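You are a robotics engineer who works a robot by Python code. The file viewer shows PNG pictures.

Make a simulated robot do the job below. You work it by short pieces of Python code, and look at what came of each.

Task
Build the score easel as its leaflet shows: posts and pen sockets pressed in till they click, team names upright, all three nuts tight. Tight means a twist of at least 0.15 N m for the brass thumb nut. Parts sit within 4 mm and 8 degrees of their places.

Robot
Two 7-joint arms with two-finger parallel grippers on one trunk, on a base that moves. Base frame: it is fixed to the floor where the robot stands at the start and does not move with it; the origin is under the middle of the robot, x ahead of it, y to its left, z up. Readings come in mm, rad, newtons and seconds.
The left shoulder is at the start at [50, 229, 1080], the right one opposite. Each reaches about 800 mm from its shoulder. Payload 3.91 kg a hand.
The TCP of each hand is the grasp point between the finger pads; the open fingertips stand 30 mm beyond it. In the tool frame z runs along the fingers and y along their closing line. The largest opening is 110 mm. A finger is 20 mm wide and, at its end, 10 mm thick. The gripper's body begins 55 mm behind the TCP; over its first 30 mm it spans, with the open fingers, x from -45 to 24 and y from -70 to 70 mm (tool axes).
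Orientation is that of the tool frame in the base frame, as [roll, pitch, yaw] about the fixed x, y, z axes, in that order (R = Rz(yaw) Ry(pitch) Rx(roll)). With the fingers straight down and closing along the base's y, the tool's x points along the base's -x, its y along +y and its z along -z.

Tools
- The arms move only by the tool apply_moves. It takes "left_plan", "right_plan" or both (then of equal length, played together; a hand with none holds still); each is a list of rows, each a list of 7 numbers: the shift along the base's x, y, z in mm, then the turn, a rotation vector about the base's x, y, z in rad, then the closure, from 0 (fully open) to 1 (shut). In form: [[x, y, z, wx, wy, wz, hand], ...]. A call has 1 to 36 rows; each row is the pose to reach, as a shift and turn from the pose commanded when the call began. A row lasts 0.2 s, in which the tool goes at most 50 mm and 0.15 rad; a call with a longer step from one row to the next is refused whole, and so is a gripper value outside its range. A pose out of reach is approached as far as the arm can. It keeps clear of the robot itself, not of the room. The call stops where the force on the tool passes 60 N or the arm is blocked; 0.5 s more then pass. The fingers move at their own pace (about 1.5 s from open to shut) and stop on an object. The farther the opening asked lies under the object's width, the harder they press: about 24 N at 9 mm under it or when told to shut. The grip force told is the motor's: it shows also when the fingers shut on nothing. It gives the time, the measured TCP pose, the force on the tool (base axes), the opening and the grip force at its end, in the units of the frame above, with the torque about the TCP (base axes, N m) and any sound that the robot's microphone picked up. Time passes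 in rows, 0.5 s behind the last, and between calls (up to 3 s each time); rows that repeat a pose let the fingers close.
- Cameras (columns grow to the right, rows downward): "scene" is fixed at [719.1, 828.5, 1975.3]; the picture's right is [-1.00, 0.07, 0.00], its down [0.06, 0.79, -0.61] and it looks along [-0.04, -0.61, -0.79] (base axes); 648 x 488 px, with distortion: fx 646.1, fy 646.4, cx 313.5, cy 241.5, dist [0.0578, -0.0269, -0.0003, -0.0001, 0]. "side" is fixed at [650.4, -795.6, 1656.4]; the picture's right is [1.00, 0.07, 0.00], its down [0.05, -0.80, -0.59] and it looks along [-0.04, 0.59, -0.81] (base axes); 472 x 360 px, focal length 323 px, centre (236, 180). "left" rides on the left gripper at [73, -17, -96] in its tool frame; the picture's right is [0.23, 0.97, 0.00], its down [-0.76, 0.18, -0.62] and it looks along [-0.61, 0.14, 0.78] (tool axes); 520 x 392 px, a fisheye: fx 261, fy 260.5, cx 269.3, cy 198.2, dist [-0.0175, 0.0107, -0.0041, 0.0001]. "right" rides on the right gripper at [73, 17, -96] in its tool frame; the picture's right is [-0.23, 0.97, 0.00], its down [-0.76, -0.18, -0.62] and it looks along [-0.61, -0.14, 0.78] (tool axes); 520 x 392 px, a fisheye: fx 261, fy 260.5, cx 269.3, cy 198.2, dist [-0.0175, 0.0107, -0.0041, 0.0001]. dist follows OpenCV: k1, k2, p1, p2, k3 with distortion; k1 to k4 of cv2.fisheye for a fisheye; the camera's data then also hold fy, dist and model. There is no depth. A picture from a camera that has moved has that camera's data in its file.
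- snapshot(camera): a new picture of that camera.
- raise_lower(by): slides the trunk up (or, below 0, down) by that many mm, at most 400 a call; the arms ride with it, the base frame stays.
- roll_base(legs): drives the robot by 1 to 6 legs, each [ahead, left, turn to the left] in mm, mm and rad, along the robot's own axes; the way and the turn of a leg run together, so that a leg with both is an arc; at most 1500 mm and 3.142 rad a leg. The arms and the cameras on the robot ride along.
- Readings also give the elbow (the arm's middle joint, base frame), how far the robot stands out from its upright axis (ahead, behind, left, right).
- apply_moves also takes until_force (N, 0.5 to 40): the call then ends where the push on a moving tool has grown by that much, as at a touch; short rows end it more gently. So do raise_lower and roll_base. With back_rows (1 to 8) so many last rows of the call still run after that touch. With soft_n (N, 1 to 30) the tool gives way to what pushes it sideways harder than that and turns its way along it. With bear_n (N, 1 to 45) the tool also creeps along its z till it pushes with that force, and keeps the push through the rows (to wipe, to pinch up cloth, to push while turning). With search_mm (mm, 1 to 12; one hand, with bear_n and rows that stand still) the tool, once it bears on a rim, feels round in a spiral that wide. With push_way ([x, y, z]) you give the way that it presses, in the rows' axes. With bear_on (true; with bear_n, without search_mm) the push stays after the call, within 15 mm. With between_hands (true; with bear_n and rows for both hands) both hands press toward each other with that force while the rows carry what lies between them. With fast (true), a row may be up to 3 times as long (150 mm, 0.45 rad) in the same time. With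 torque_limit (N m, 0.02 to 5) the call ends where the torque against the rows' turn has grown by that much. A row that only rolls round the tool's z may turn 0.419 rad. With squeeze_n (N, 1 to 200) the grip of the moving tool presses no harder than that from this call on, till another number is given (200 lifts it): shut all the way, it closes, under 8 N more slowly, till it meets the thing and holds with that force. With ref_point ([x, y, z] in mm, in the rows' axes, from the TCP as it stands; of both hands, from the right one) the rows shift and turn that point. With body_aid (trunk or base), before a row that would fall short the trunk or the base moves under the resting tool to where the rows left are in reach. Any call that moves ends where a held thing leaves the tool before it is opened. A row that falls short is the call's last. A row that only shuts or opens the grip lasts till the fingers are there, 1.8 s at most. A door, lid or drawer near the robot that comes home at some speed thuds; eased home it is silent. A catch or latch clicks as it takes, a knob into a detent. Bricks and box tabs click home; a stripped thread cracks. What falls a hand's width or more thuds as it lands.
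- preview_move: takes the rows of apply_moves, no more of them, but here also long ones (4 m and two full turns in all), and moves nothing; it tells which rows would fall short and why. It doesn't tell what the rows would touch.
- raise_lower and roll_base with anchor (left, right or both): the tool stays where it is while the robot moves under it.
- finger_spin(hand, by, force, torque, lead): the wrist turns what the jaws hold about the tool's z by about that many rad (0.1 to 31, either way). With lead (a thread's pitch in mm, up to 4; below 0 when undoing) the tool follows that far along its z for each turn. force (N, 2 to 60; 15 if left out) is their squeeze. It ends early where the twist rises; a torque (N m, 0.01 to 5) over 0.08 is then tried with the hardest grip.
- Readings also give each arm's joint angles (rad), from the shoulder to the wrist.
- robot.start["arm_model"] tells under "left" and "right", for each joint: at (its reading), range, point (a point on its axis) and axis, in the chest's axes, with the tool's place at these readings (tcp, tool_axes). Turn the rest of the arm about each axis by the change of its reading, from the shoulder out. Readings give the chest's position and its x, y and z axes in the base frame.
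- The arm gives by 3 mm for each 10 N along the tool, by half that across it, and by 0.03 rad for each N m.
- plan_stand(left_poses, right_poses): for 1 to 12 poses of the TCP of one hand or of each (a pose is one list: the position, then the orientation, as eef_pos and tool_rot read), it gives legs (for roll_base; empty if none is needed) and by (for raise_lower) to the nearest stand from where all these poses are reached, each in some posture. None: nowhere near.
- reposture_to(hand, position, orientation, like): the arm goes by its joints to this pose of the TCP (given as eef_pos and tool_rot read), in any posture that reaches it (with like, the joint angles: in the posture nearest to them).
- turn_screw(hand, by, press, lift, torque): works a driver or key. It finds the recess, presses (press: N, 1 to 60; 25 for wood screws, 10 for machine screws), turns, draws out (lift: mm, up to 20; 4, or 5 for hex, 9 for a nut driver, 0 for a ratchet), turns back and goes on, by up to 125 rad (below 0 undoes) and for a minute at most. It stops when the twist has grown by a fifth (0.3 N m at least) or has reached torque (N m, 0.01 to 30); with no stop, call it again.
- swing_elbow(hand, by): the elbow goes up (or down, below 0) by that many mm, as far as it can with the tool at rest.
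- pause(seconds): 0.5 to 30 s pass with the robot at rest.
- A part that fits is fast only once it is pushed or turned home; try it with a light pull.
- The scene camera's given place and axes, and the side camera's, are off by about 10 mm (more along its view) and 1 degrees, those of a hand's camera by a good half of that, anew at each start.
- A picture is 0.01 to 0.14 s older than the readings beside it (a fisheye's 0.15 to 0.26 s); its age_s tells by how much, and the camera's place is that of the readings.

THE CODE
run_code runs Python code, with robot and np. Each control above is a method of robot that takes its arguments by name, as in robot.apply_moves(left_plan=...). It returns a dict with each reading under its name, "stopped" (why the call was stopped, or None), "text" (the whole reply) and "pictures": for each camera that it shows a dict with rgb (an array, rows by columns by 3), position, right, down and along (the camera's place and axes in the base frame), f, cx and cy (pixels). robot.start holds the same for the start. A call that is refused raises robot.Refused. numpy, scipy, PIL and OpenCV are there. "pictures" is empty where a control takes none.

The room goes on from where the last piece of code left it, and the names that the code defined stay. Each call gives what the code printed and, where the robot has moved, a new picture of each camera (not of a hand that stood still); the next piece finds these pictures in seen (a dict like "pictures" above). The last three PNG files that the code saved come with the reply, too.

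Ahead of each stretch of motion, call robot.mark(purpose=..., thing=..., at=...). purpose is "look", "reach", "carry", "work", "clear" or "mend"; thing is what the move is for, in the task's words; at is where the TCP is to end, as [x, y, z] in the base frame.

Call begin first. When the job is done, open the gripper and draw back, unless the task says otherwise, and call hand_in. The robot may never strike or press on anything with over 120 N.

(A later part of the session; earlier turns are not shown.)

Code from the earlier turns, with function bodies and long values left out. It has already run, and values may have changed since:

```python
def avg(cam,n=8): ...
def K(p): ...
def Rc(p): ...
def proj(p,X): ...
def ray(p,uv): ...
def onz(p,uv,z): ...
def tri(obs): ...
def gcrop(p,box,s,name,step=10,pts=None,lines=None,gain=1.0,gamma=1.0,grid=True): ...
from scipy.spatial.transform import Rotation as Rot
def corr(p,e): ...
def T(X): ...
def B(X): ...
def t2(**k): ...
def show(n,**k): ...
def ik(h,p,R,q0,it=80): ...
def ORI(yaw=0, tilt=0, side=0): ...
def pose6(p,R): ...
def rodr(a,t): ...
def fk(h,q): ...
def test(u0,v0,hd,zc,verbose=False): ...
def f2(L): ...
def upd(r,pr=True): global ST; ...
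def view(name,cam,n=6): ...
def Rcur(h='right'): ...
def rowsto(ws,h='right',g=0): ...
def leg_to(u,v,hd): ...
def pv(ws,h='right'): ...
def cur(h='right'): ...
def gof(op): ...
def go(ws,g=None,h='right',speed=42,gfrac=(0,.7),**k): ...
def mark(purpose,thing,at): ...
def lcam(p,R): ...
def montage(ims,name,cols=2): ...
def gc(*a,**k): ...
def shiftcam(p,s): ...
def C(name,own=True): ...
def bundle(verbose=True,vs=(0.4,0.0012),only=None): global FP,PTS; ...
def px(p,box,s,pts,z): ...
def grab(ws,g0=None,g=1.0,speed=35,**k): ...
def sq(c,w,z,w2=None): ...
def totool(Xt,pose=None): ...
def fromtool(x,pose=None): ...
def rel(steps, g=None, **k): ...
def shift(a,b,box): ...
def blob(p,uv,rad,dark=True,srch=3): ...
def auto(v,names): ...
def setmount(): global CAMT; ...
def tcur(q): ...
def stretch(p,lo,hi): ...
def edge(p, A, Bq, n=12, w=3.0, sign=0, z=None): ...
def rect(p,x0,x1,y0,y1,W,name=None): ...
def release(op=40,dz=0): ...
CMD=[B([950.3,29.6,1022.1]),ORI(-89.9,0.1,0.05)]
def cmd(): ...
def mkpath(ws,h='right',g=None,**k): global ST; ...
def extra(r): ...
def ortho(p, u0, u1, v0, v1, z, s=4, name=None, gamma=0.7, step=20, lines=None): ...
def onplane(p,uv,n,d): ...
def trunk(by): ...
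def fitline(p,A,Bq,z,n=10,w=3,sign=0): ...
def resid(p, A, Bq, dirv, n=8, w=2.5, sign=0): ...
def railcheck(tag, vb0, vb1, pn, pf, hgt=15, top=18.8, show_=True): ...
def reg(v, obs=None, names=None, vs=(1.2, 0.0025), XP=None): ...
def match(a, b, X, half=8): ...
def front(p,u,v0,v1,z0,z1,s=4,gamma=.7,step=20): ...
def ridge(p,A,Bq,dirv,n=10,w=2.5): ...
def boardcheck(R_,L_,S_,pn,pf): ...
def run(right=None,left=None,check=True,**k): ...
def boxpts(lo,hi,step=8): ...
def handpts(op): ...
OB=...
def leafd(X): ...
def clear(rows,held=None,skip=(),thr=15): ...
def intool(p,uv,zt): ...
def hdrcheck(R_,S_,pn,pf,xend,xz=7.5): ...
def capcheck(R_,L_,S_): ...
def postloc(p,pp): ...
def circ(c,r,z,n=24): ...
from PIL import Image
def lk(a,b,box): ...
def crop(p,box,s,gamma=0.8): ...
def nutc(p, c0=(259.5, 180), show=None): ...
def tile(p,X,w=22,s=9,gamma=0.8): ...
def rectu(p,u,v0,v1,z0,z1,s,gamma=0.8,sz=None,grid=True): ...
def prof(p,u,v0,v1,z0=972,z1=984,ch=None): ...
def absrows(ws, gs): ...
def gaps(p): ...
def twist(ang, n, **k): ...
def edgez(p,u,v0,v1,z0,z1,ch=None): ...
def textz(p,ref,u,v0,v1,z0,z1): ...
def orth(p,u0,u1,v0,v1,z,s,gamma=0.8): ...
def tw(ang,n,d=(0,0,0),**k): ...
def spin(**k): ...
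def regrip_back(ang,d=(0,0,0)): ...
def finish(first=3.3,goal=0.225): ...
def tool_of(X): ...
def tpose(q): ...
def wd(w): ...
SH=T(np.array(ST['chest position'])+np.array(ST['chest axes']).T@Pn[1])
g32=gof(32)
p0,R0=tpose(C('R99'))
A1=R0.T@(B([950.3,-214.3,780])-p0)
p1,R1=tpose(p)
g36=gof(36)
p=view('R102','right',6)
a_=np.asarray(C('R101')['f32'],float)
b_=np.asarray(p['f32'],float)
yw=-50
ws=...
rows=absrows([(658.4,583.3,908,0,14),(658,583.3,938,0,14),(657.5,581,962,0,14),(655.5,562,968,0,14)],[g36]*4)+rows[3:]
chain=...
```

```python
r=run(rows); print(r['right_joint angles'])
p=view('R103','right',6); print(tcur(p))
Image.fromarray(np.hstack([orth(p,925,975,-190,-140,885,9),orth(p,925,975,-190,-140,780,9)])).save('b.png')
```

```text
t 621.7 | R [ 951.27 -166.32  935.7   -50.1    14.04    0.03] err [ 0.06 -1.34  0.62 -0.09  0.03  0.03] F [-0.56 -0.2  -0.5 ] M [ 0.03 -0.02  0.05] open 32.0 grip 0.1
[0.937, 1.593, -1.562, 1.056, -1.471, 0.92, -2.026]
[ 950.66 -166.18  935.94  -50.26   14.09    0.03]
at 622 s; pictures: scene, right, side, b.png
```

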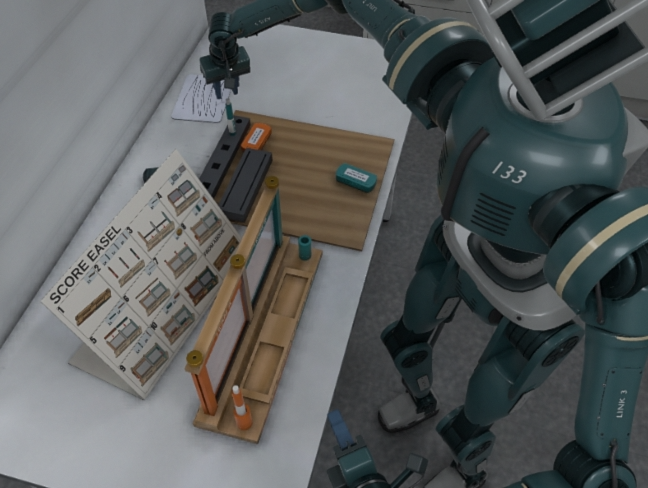

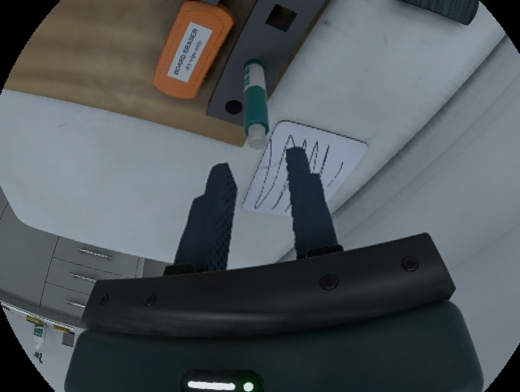

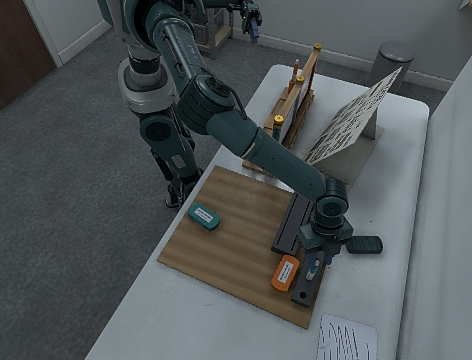

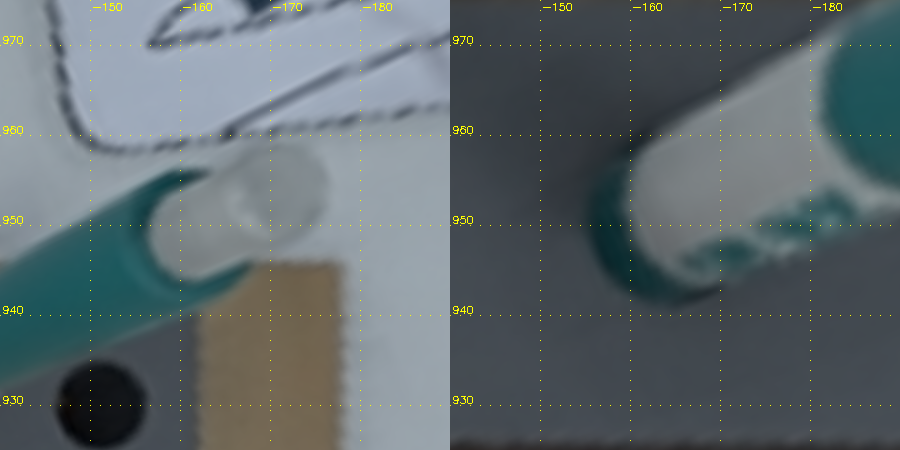

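```python
r=grab([(950.6,-164.0,860,-50,14)],speed=28); print(r['right_joint angles'])
p=view('R104','right',6); print(tcur(p))
Image.fromarray(np.hstack([orth(p,925,975,-190,-140,885,9),orth(p,925,975,-190,-140,780,9)])).save('b.png')
Image.fromarray(np.hstack([orth(C(n),850,925,-235,-105,782,6) for n in ('R103','R104')])).save('a.png')
```

```text
t 623.8 | R [ 951.33 -163.85  860.6   -50.21   14.32    0.09] err [ 0.64  0.13  0.53 -0.19  0.29  0.08] F [ 0.32 -0.31  0.  ] M [-0.01  0.03  0.01] open 15.6 grip 23.9
[0.794, 1.419, -1.63, 0.862, -1.312, 0.749, -2.091]
[ 951.09 -165.15  860.31  -50.16   14.21    0.12]
at 624 s; pictures: scene, right, side, b.png, a.png
```

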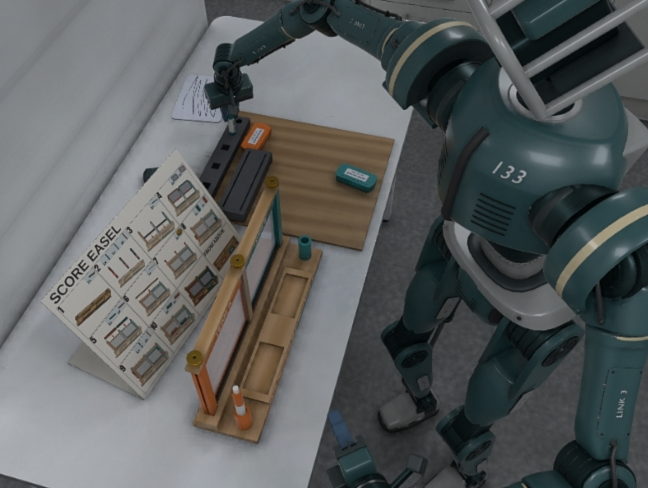

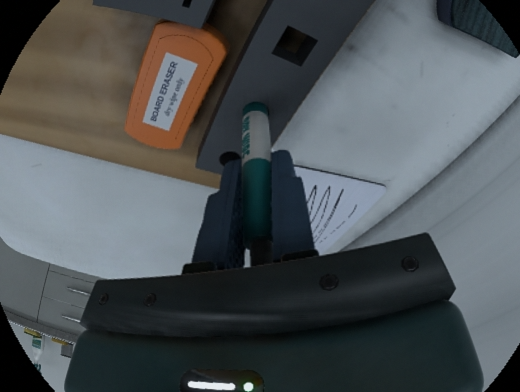

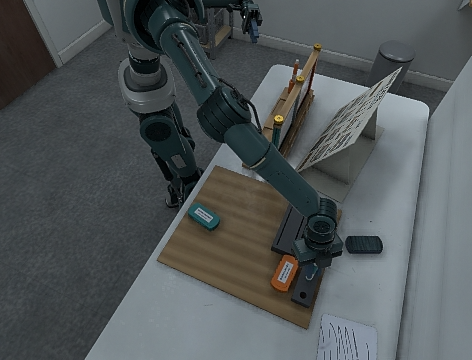

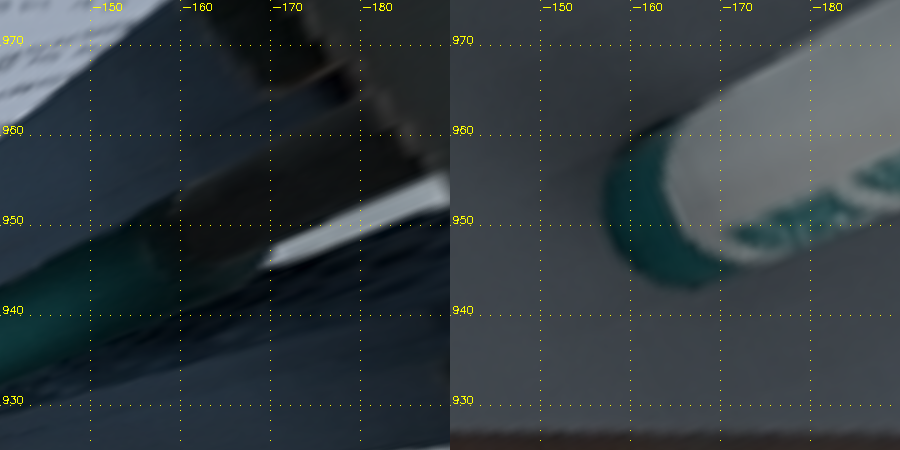

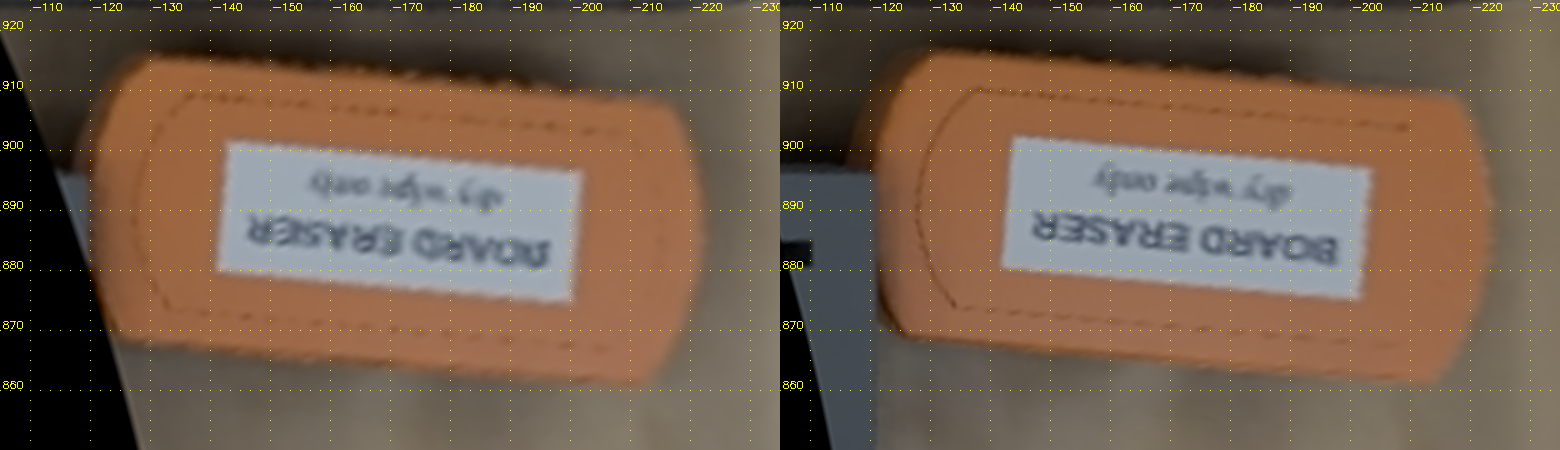

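```python
p0,R0=tpose(C('R104')); A2=R0.T@(B([951.6,-165.7,780])-p0); print(A2)
del OB['penT']
mark('carry','teal pen to the teal socket',(655,166.2,885))
first=absrows([(950.7,-164.1,872,-50,14),(950.7,-164.1,896,-50,14)],[1.0]*2)
ws=[(950.7,-164.1,896,-50,14),(935,-160,920,-49,14),(850,-115,926,-42,14),(735,-15,922,-26,13),(672,75,922,-10,12),(658,135,938,-2,12.5),(655,163,940,0,14),(655,166.2,937,0,14)]
rows=first+mkpath(ws,speed=42)[1:]
print(np.round([T(CMD[0]+np.array(x[:3])) for x in rows],0).tolist())
print(np.linalg.norm(np.diff(np.array(rows)[:,:3],axis=0),axis=1).max())
HP=boxpts((-8,-8,-39),(8,8,99))@Rot.from_euler('y',14,degrees=True).as_matrix().T
clear(rows,HP,thr=20)
print([round(np.linalg.norm(T(CMD[0]+np.array(x[:3])-190*(Rot.from_rotvec(x[3:6]).as_matrix()@CMD[1])[:,2])-SH)) for x in rows])
t=robot.preview_move(right_plan=rows)['text']; print(t)
if 'every row' in t:
    r=run(rows); print(r['right_joint angles'])
    p=view('R105','right',6); print(tcur(p))
    p1,R1=tpose(p); print('pen axis point',T(p1+R1@A2))
    Image.fromarray(crop(p,(190,50,320,200),6,0.7)).save('a.png')
    Image.fromarray(orth(p,630,680,141,191,827.5,12,0.6)).save('b.png')
```

```text
[18.99 -0.12 78.03]
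[[951.0, -164.0, 872.0], [951.0, -164.0, 896.0], [943.0, -162.0, 914.0], [908.0, -149.0, 924.0], [874.0, -130.0, 926.0], [842.0, -109.0, 926.0], [810.0, -86.0, 925.0], [781.0, -61.0, 924.0], [753.0, -34.0, 922.0], [727.0, -5.0, 922.0], [702.0, 24.0, 922.0], [680.0, 57.0, 922.0], [667.0, 93.0, 925.0], [659.0, 129.0, 937.0], [655.0, 156.0, 940.0], [655.0, 166.0, 937.0]]
38.89001085267635
rows 16 close: {('held', 'rackP'): (0.0, 0.0), ('held', 'table'): (4.1, 0.0), ('hand', 'easel'): (16.2, 13.5), ('hand', 'nutR'): (12.3, 13.5), ('held', 'sockR'): (10.0, 16.0)}
[568, 559, 545, 507, 469, 432, 397, 365, 334, 306, 280, 260, 246, 236, 235, 239]
every row is in reach
t 627.6 | R [653.25 167.6  940.7   -0.59  13.92   0.09] err [-1.54  1.23  3.26 -0.52 -0.07  0.08] F [-0.44 -0.26  0.  ] M [-0.01  0.01 -0.02] open 15.7 grip 24.4
[0.906, 1.407, -1.613, 2.475, -2.447, 1.339, -1.159]
[653.16 166.91 939.74  -0.52  14.08  -0.03]
pen axis point [653.72 166.75 859.43]
at 628 s; pictures: scene, right, side, a.png, b.png
```

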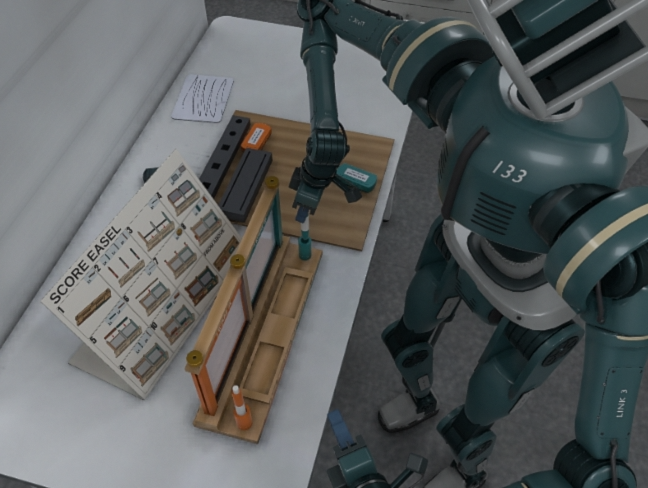

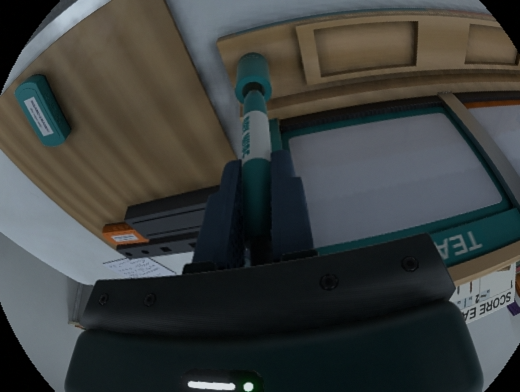

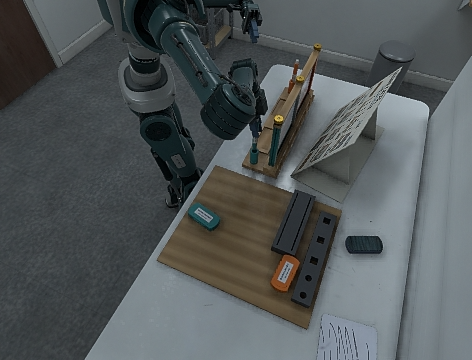

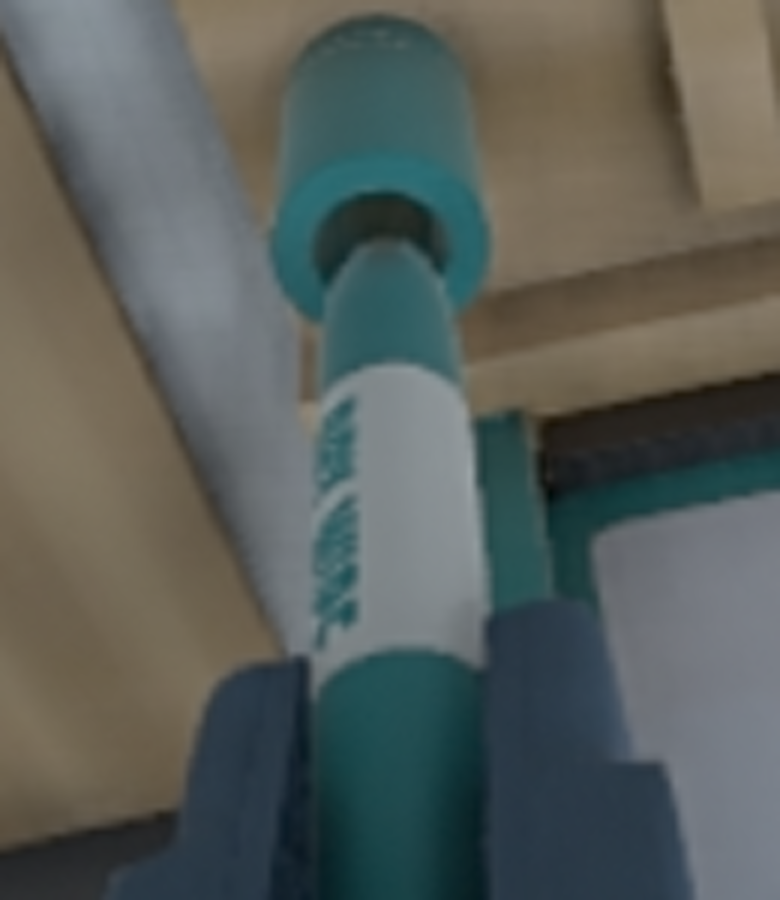

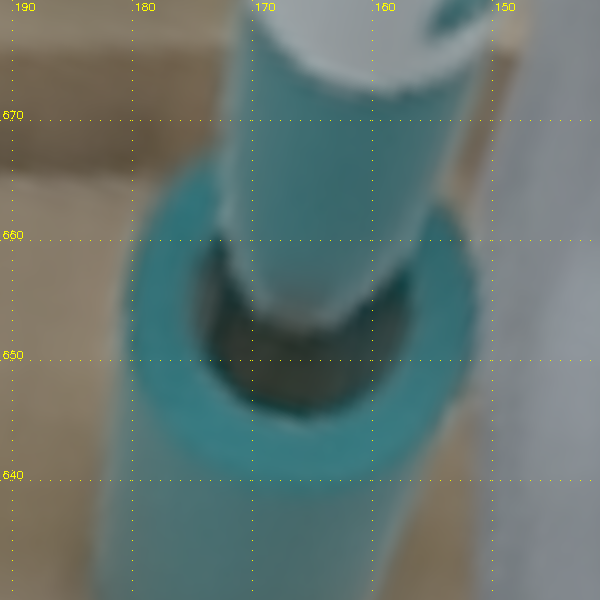

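```python
r=rel([(-0.3,0,-z) for z in (5,12,22,32,40,45,48,50.5,53,55.5,58,60.5)],until_force=3.5)
p=view('R106','right',6)
Image.fromarray(crop(p,(190,50,320,230),5,0.7)).save('a.png')
```

```text
t 630.8 | R [652.82 165.85 887.    -0.59  13.92   0.09] err [-1.67 -0.52  0.   -0.52 -0.07  0.08] F [-0.11  0.6   0.9 ] M [0.01 0.03 0.04] open 15.7 grip 23.8
   >> stopped in row 10 (right hand): the force on the tool changed by as much as was asked; the commanded pose now lies on the row's line, as far along as the tool got
at 631 s; pictures: scene, right, side, a.png
```

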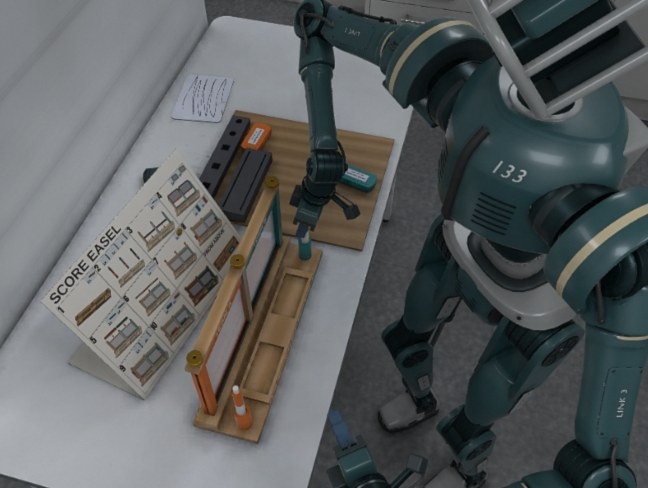

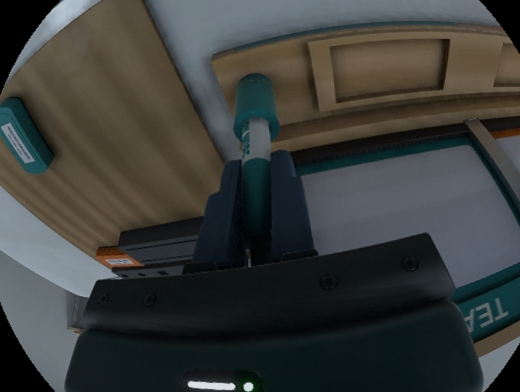

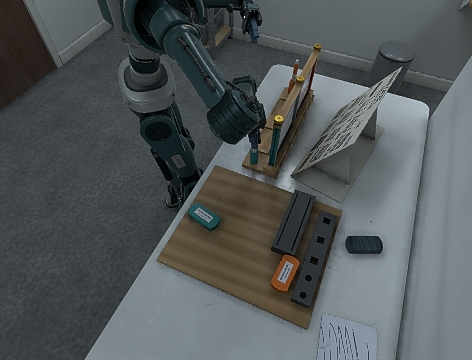

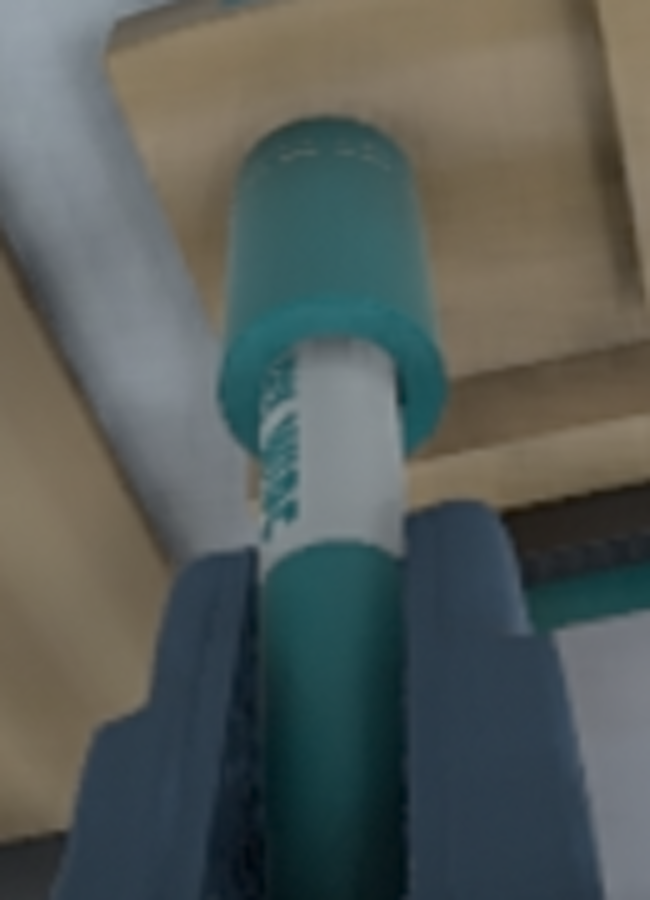

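```python
OB['penR']=((646,157,780),(664,175,925))
mark('clear','teal pen',(615,166,893))
r=run([[0,0,0,0,0,0,g36]])
p=view('R107','right',6)
a_=np.asarray(C('R106')['f32'],float); b_=np.asarray(p['f32'],float); print('pen shift on release',lk(a_,b_,(246,150,266,166)),'socket',lk(a_,b_,(228,70,282,112)))
Image.fromarray(np.hstack([crop(C(n),(215,60,300,270),4,0.6) for n in ('R106','R107')])).save('a.png')
g64=gof(64)
def wdl(rows): return [round(np.linalg.norm(T(CMD[0]+np.array(x[:3])-190*(Rot.from_rotvec(x[3:6]).as_matrix()@CMD[1])[:,2])-SH)) for x in rows]
ws=[(630,166,888,0,13),(610,162,886,0,11),(602,110,874,-3,7),(600,10,862,-9,2),(600,-85,852,-13,0),(600,-105,836,-13,0)]
rows=mkpath(ws,g=g64,speed=38,gfrac=(0.3,0.8))
print(np.round([T(CMD[0]+np.array(x[:3])) for x in rows],0).tolist()); clear(rows,thr=18); print(wdl(rows))
chain=rows+absrows([(600,-105,802,-13,0),(600,-105,850,-13,0),(596,0,875,-40,0),(590,100,884,-65,0),(590,200,884,-88,0,3),(620,280,860,-90,0,10),(648,285,835,-90,0,10),(648,285,816,-90,0,10),(630,285,880,-90,0,10)],[1.0]*9)
print(robot.preview_move(right_plan=chain)['text'],len(rows))
```

```text
t 631.5 | R [652.86 165.75 887.    -0.59  13.92   0.09] err [-1.63 -0.62  0.   -0.52 -0.07  0.08] F [-0.08  0.82 -1.  ] M [-0.01  0.04  0.01] open 35.5 grip 0.0
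pen shift on release (array([-0.22, -0.48]), array([0.07, 0.04])) socket (array([ 0.02, -0.03]), array([0.01, 0.01]))
[[636.0, 166.0, 888.0], [608.0, 159.0, 885.0], [603.0, 126.0, 877.0], [601.0, 92.0, 871.0], [600.0, 59.0, 867.0], [600.0, 25.0, 864.0], [600.0, -9.0, 860.0], [600.0, -43.0, 858.0], [600.0, -77.0, 854.0], [600.0, -98.0, 843.0], [600.0, -105.0, 836.0]]
rows 11 close: {('hand', 'penR'): (8.6, 0.0)}
[263, 252, 251, 255, 262, 273, 287, 304, 324, 342, 351]
every row is in reach 11
at 632 s; pictures: scene, right, side, a.png
```

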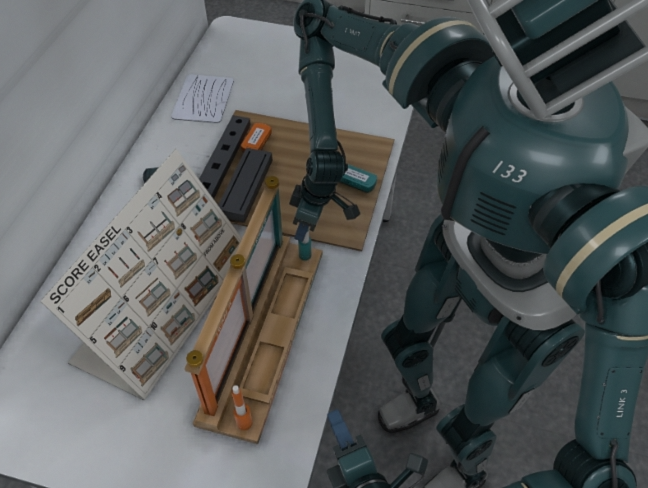

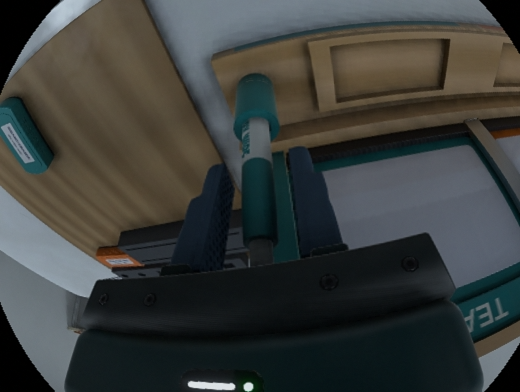

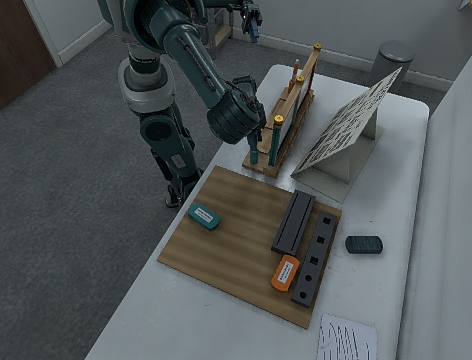

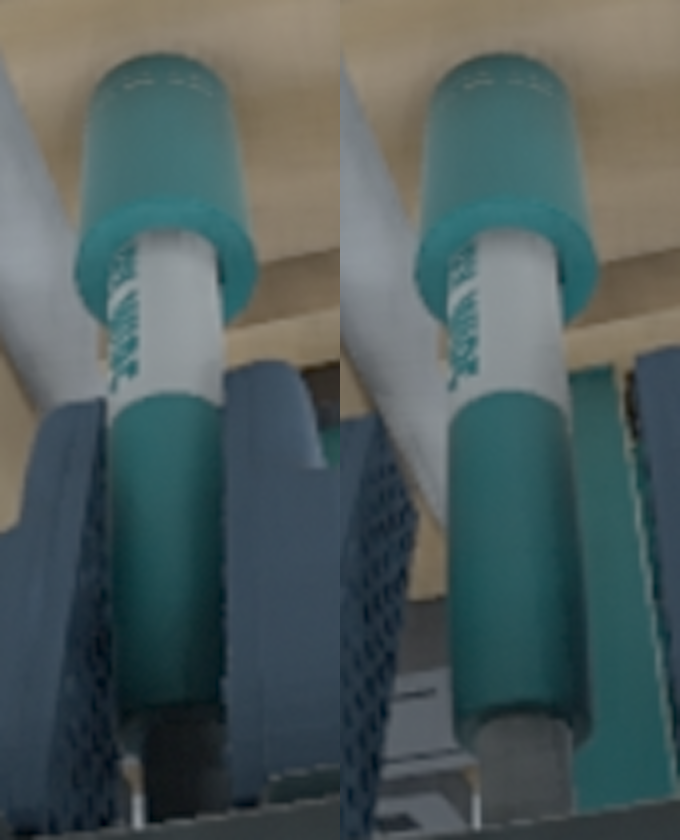

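```python
mark('reach','teal eraser',(600,-105,802))
rows=absrows([(638,166.3,888,0,13.5),(615,165,887,0,12),(604,150,882,-1,9.5)],[g36]*3)+rows[2:]
r=run(rows); print(r['right_joint angles'])
p=view('R108','right',6); print(tcur(p))
Image.fromarray(orth(p,535,665,-150,-60,782.5,7,0.7)).save('a.png')
```

```text
t 634.4 | R [ 598.85 -104.35  835.4   -13.08    0.23   -0.09] err [-1.02  0.58 -0.53 -0.07  0.2  -0.08] F [-0.83  0.23  0.2 ] M [0.01 0.   0.  ] open 64.0 grip 0.1
[0.628, 1.834, -2.121, 2.058, -2.813, 0.291, -1.063]
[ 600.27 -106.31  835.67  -13.28    0.07   -0.18]
at 634 s; pictures: scene, right, side, a.png
```

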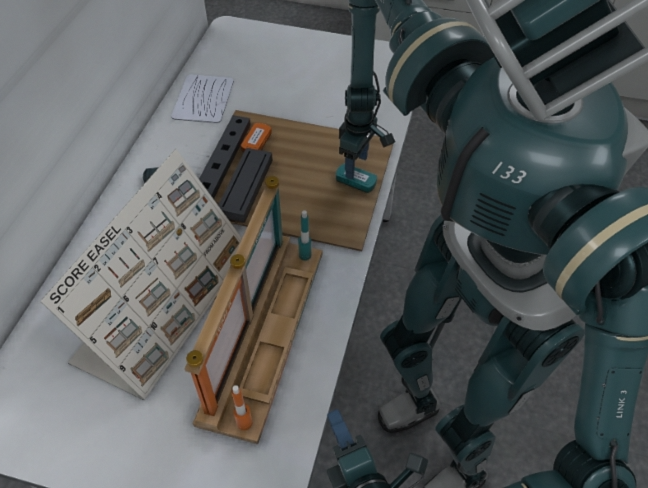

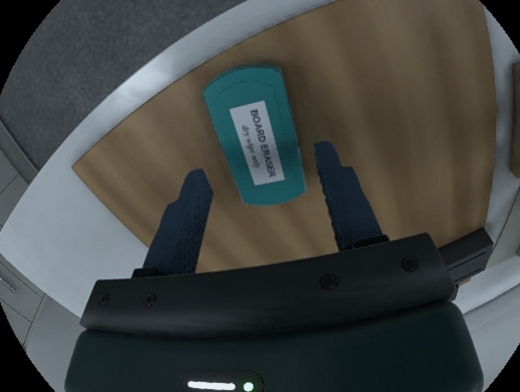

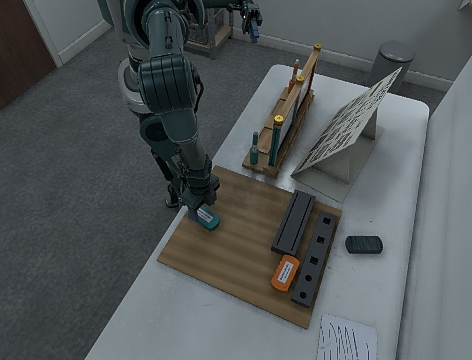

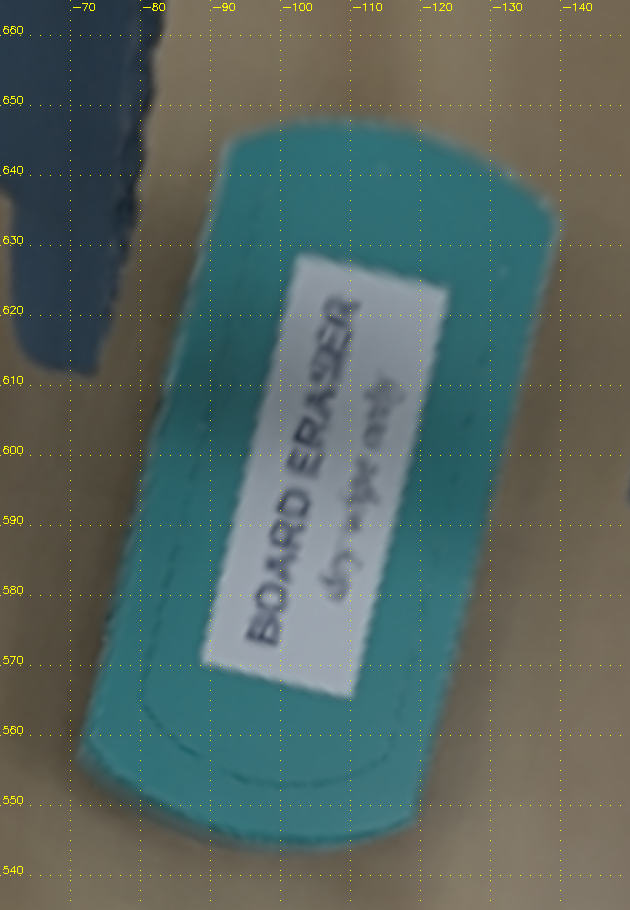

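```python
r=grab([(598.5,-105.4,802,-13.3,0)],speed=22); print(r['right_joint angles'])
p=view('R109','right',6); print(tcur(p))
Image.fromarray(orth(p,535,665,-150,-60,782.5,7,0.7)).save('a.png')
```

```text
t 636.6 | R [ 598.43 -105.24  802.5   -13.43    0.23   -0.09] err [-0.07  0.16  0.5  -0.13  0.23 -0.09] F [-0.21 -0.61 -0.1 ] M [ 0.01 -0.01  0.  ] open 49.0 grip 24.1
[0.944, 1.747, -2.447, 1.958, -2.88, 0.297, -0.99]
[ 598.77 -107.2   802.46  -13.69    0.23   -0.12]
at 637 s; pictures: scene, right, side, a.png
```

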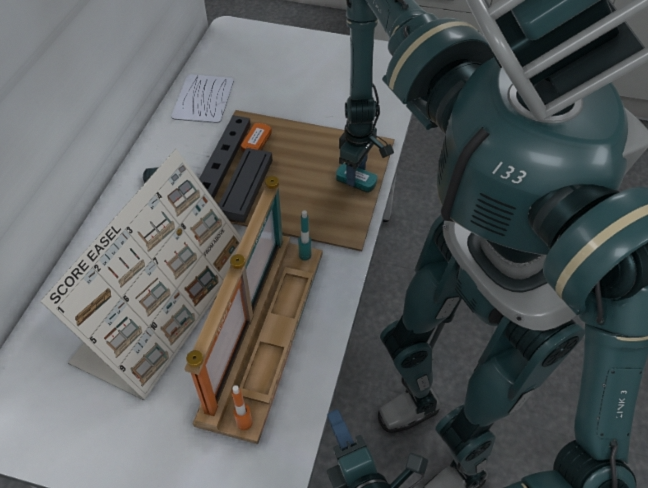

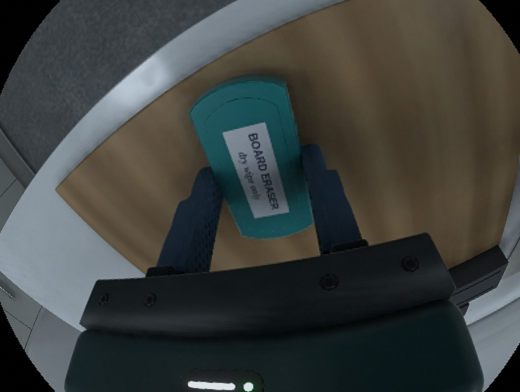

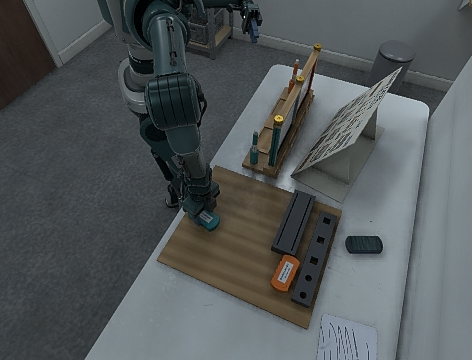

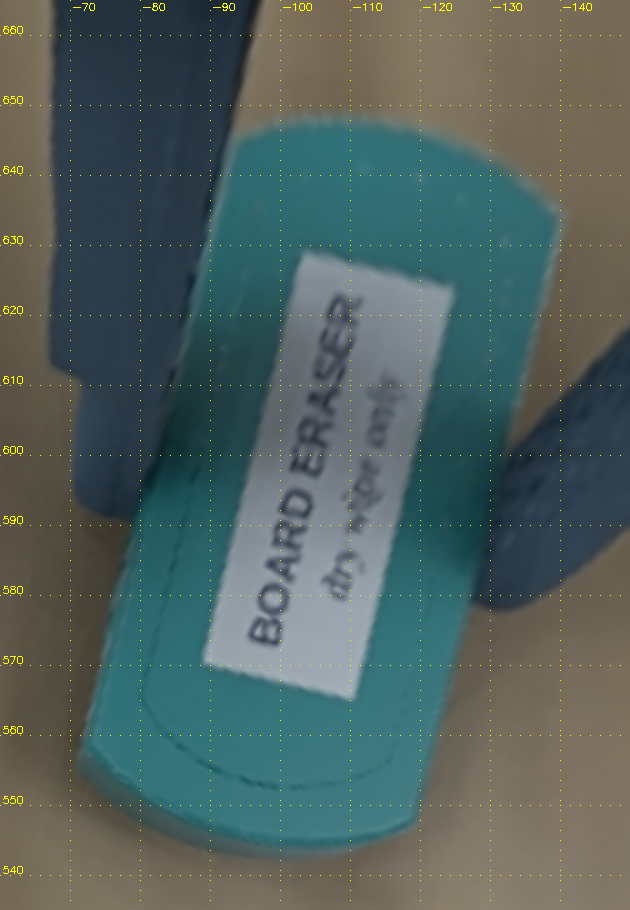

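```python
del OB['erT']
HE=boxpts((-51,-25,19),(55,25,43.5))
OB['easel']=((711,154,790),(736,596,989))
# finer easel model: posts, name bars and cap stand out, the boards lie back
del OB['easel']
OB['postR']=((711,155,790),(734,178,989)); OB['postM']=((711,363,790),(734,386,989)); OB['postL']=((712,571,790),(735,594,989))
OB['boards']=((719.5,170,790),(726,580,950)); OB['names']=((715,170,948),(730,580,980)); OB['cap']=((710,150,978),(736,598,989)); OB['rails']=((714,170,790),(731,580,808))
mark('carry','teal eraser to the right recess',(648,283,818))
ws=[(598,-103,828,-14,0),(596,-50,862,-27,0),(590,40,880,-48,0),(586,130,886,-70,0,1),(592,220,882,-88,0,5),(622,278,862,-90,0,9.5),(645,283,843,-90,0,10),(648,283,834,-90,0,10)]
rows=mkpath(ws,speed=38); clear(rows,HE,thr=20); print(wdl(rows))
t=robot.preview_move(right_plan=rows)['text']; print(t)
```

```text
rows 16 close: {('hand', 'table'): (15.0, 0.0), ('held', 'table'): (1.5, 0.0), ('hand', 'penR'): (15.7, 10.5), ('held', 'sockR'): (17.3, 12.5), ('hand', 'boards'): (12.1, 16.0), ('hand', 'names'): (15.9, 16.0), ('held', 'base'): (8.8, 16.0), ('held', 'beam'): (20.0, 16.0)}
[360, 332, 307, 286, 269, 257, 249, 245, 246, 251, 260, 277, 302, 333, 355, 363]
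every row is in reach
at 637 s; pictures: scene, side
```

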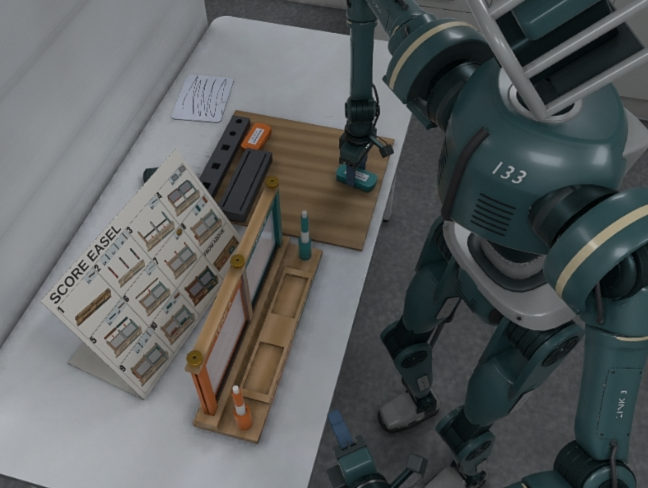

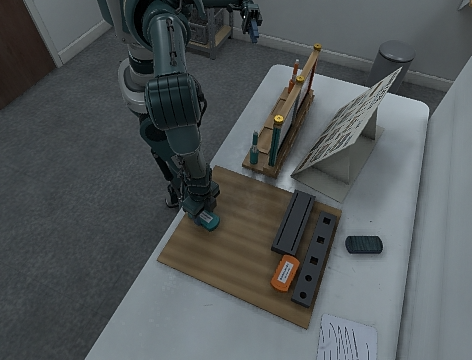

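```python
r=run(rows); print(r['right_joint angles'])
p=view('R110','right',6); print(tcur(p))
p1,R1=tpose(p)
E=np.array([[1.9+sx*lx,sy*24.8,43.2] for sx in(1,-1) for sy in(1,-1) for lx in (44,)]+[[1.9+52.3,0,43.2],[1.9-52.3,0,43.2]])
print(np.round(T(p1+E@R1.T),1))
Image.fromarray(crop(p,(0,0,520,392),2,0.7)).save('a.png')
Image.fromarray(orth(p,610,715,205,365,777,7,0.7)).save('b.png')
```

```text
t 640.4 | R [649.86 283.35 833.8  -90.2   -0.23   9.6 ] err [ 1.64  0.31 -0.18 -0.18 -0.2  -0.35] F [ 0.42 -0.27 -1.1 ] M [-0.01 -0.    0.01] open 49.0 grip 23.6
[1.073, 0.867, -1.901, 1.995, -2.381, 1.192, 0.571]
[649.72 282.41 833.54 -90.17  -0.22   9.72]
[[681.6 328.4 795.3]
 [632.7 328.5 787. ]
 [681.3 240.4 795. ]
 [632.4 240.5 786.6]
 [657.2 336.8 791.2]
 [656.9 232.2 790.8]]
at 640 s; pictures: scene, right, side, a.png, b.png
```

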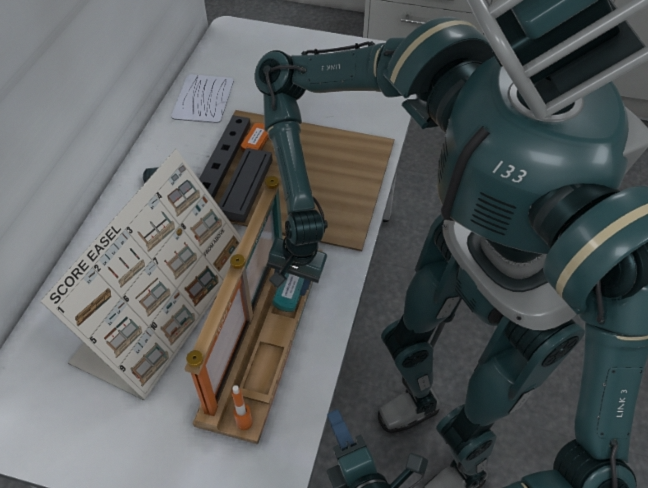

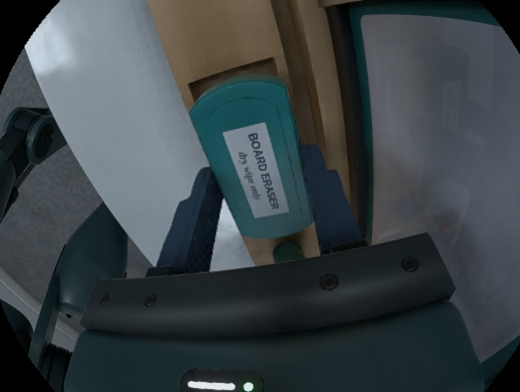

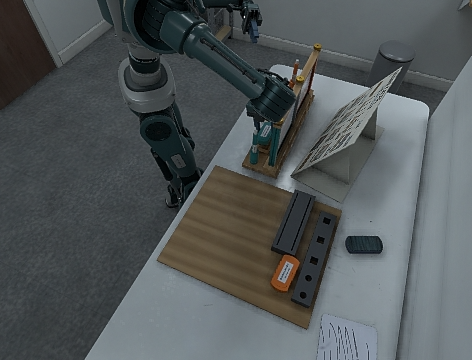

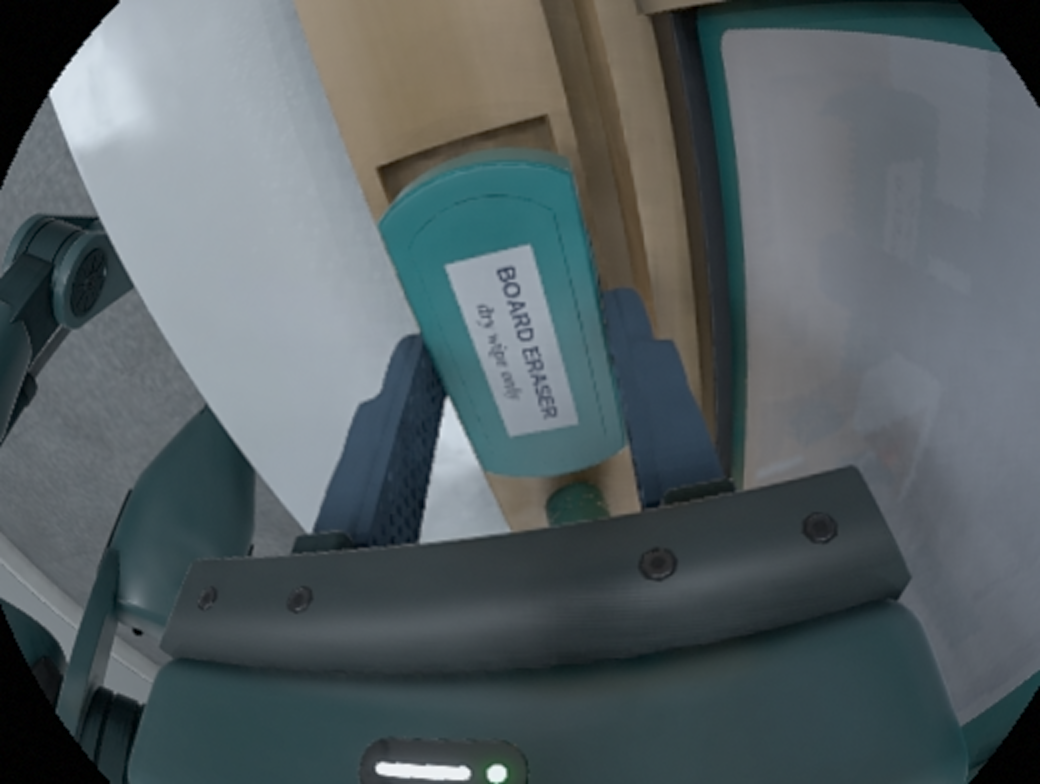

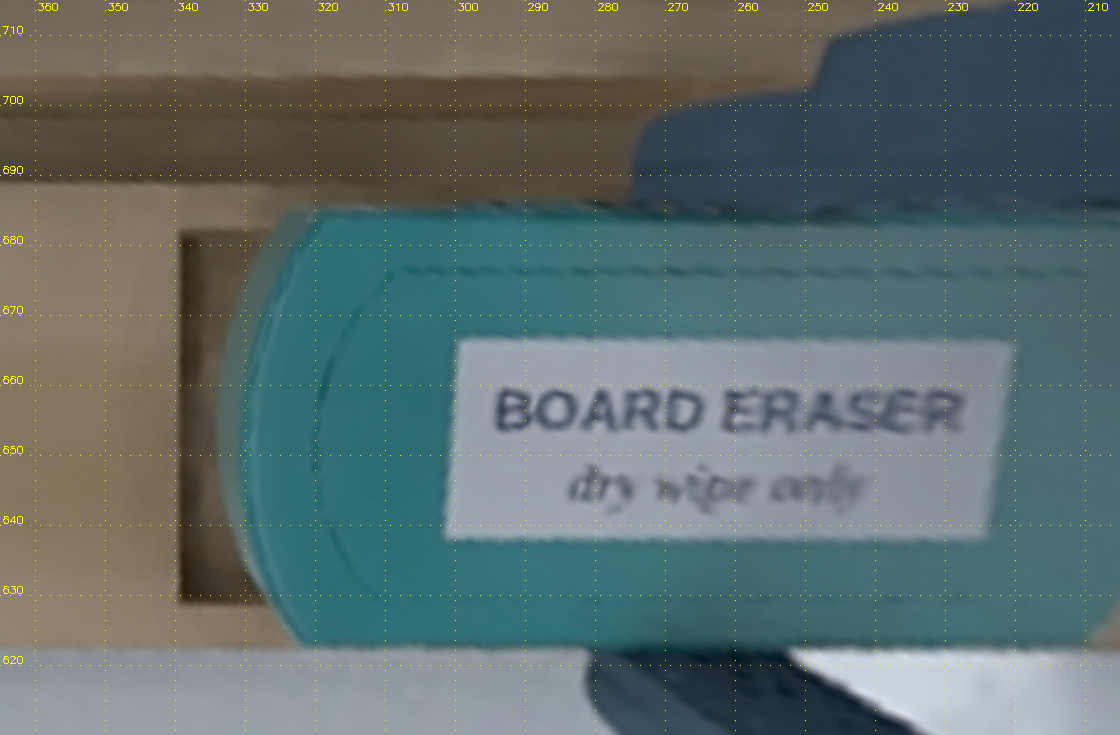

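```python
r=rel([(-0.7,0.1,-z) for z in (3,7,10,12.5,14.5,16.5,18.5,20.5,22.5)],until_force=3)
p=view('R111','right',6); print(tcur(p))
p1,R1=tpose(p); print(np.round(T(p1+E@R1.T),1))
Image.fromarray(orth(p,610,715,205,365,777,7,0.7)).save('b.png')
```

```text
t 642.4 | R [647.98 282.67 816.7  -90.2   -0.23   9.6 ] err [ 0.46 -0.47  0.   -0.18 -0.2  -0.35] F [0.5  0.39 0.8 ] M [-0.03  0.01  0.02] open 49.0 grip 24.5
   >> stopped in row 8 (right hand): the force on the tool changed by as much as was asked; the commanded pose now lies on the row's line, as far along as the tool got
[648.66 283.34 815.99 -90.28  -0.26   9.86]
[[680.7 329.3 777.9]
 [631.8 329.5 769.4]
 [680.3 241.3 777.5]
 [631.4 241.5 769. ]
 [656.3 337.7 773.7]
 [655.8 233.1 773.2]]
at 642 s; pictures: scene, right, side, b.png
```

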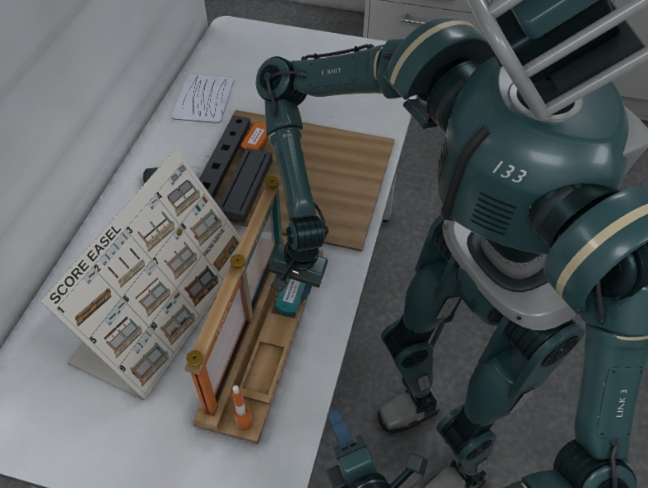

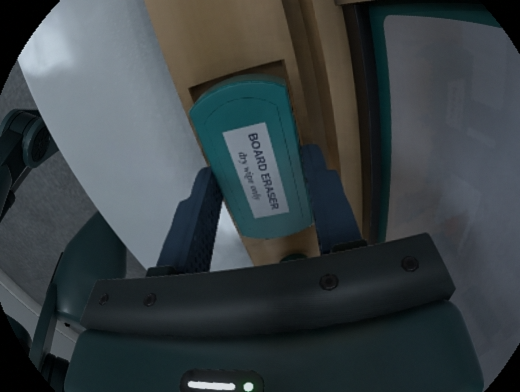

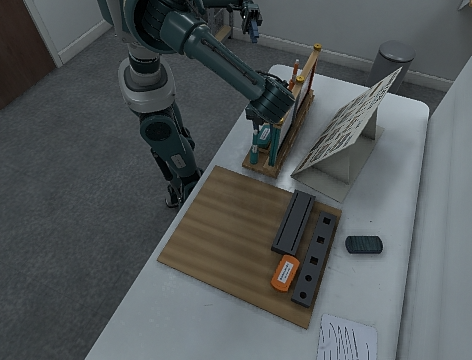

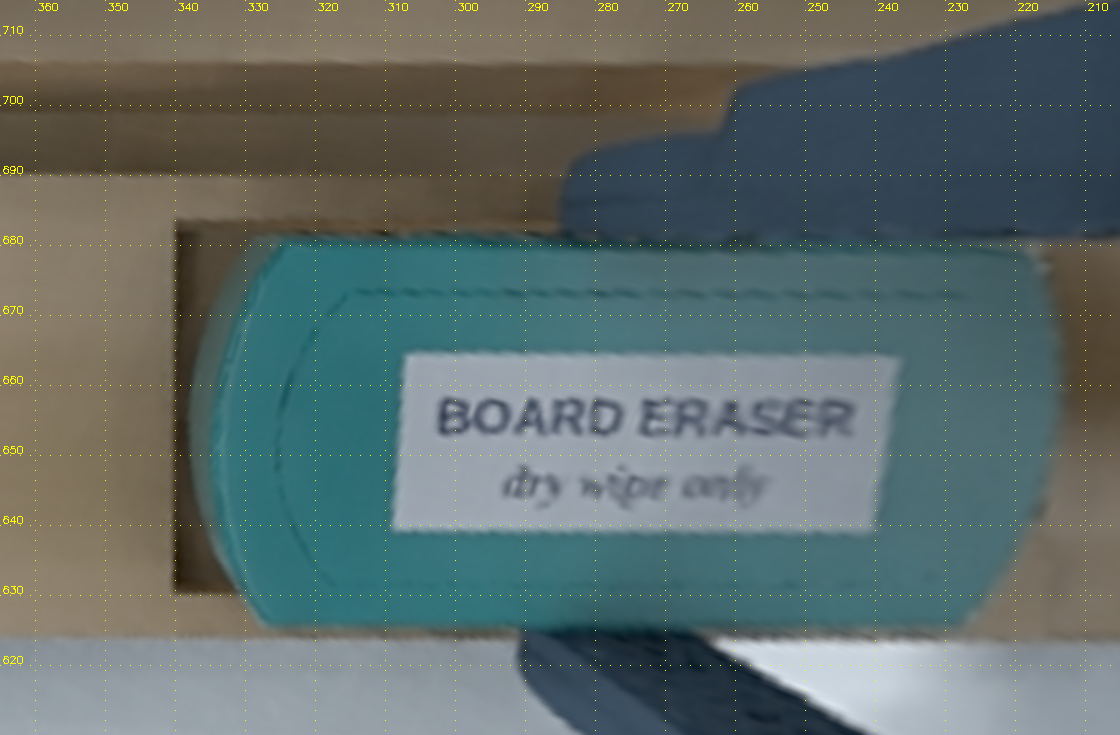

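```python
mark('clear','teal eraser',(636,283,868))
r=run([[0,0,0,0,0,0,gof(63)]])
p=view('R112','right',6); print(tcur(p))
Image.fromarray(np.vstack([orth(p,610,715,205,365,777,7,0.7),orth(p,610,715,205,365,793.5,7,0.7)])).save('b.png')
```

```text
t 643.2 | R [647.7  282.57 816.6  -90.15   0.29   9.89] err [ 0.18 -0.57 -0.1  -0.12  0.31 -0.06] F [-0.42  0.27 -0.6 ] M [0.   0.   0.04] open 62.8 grip 0.1
[647.19 281.25 817.27 -90.25   0.27   9.85]
at 643 s; pictures: scene, right, side, b.png
```

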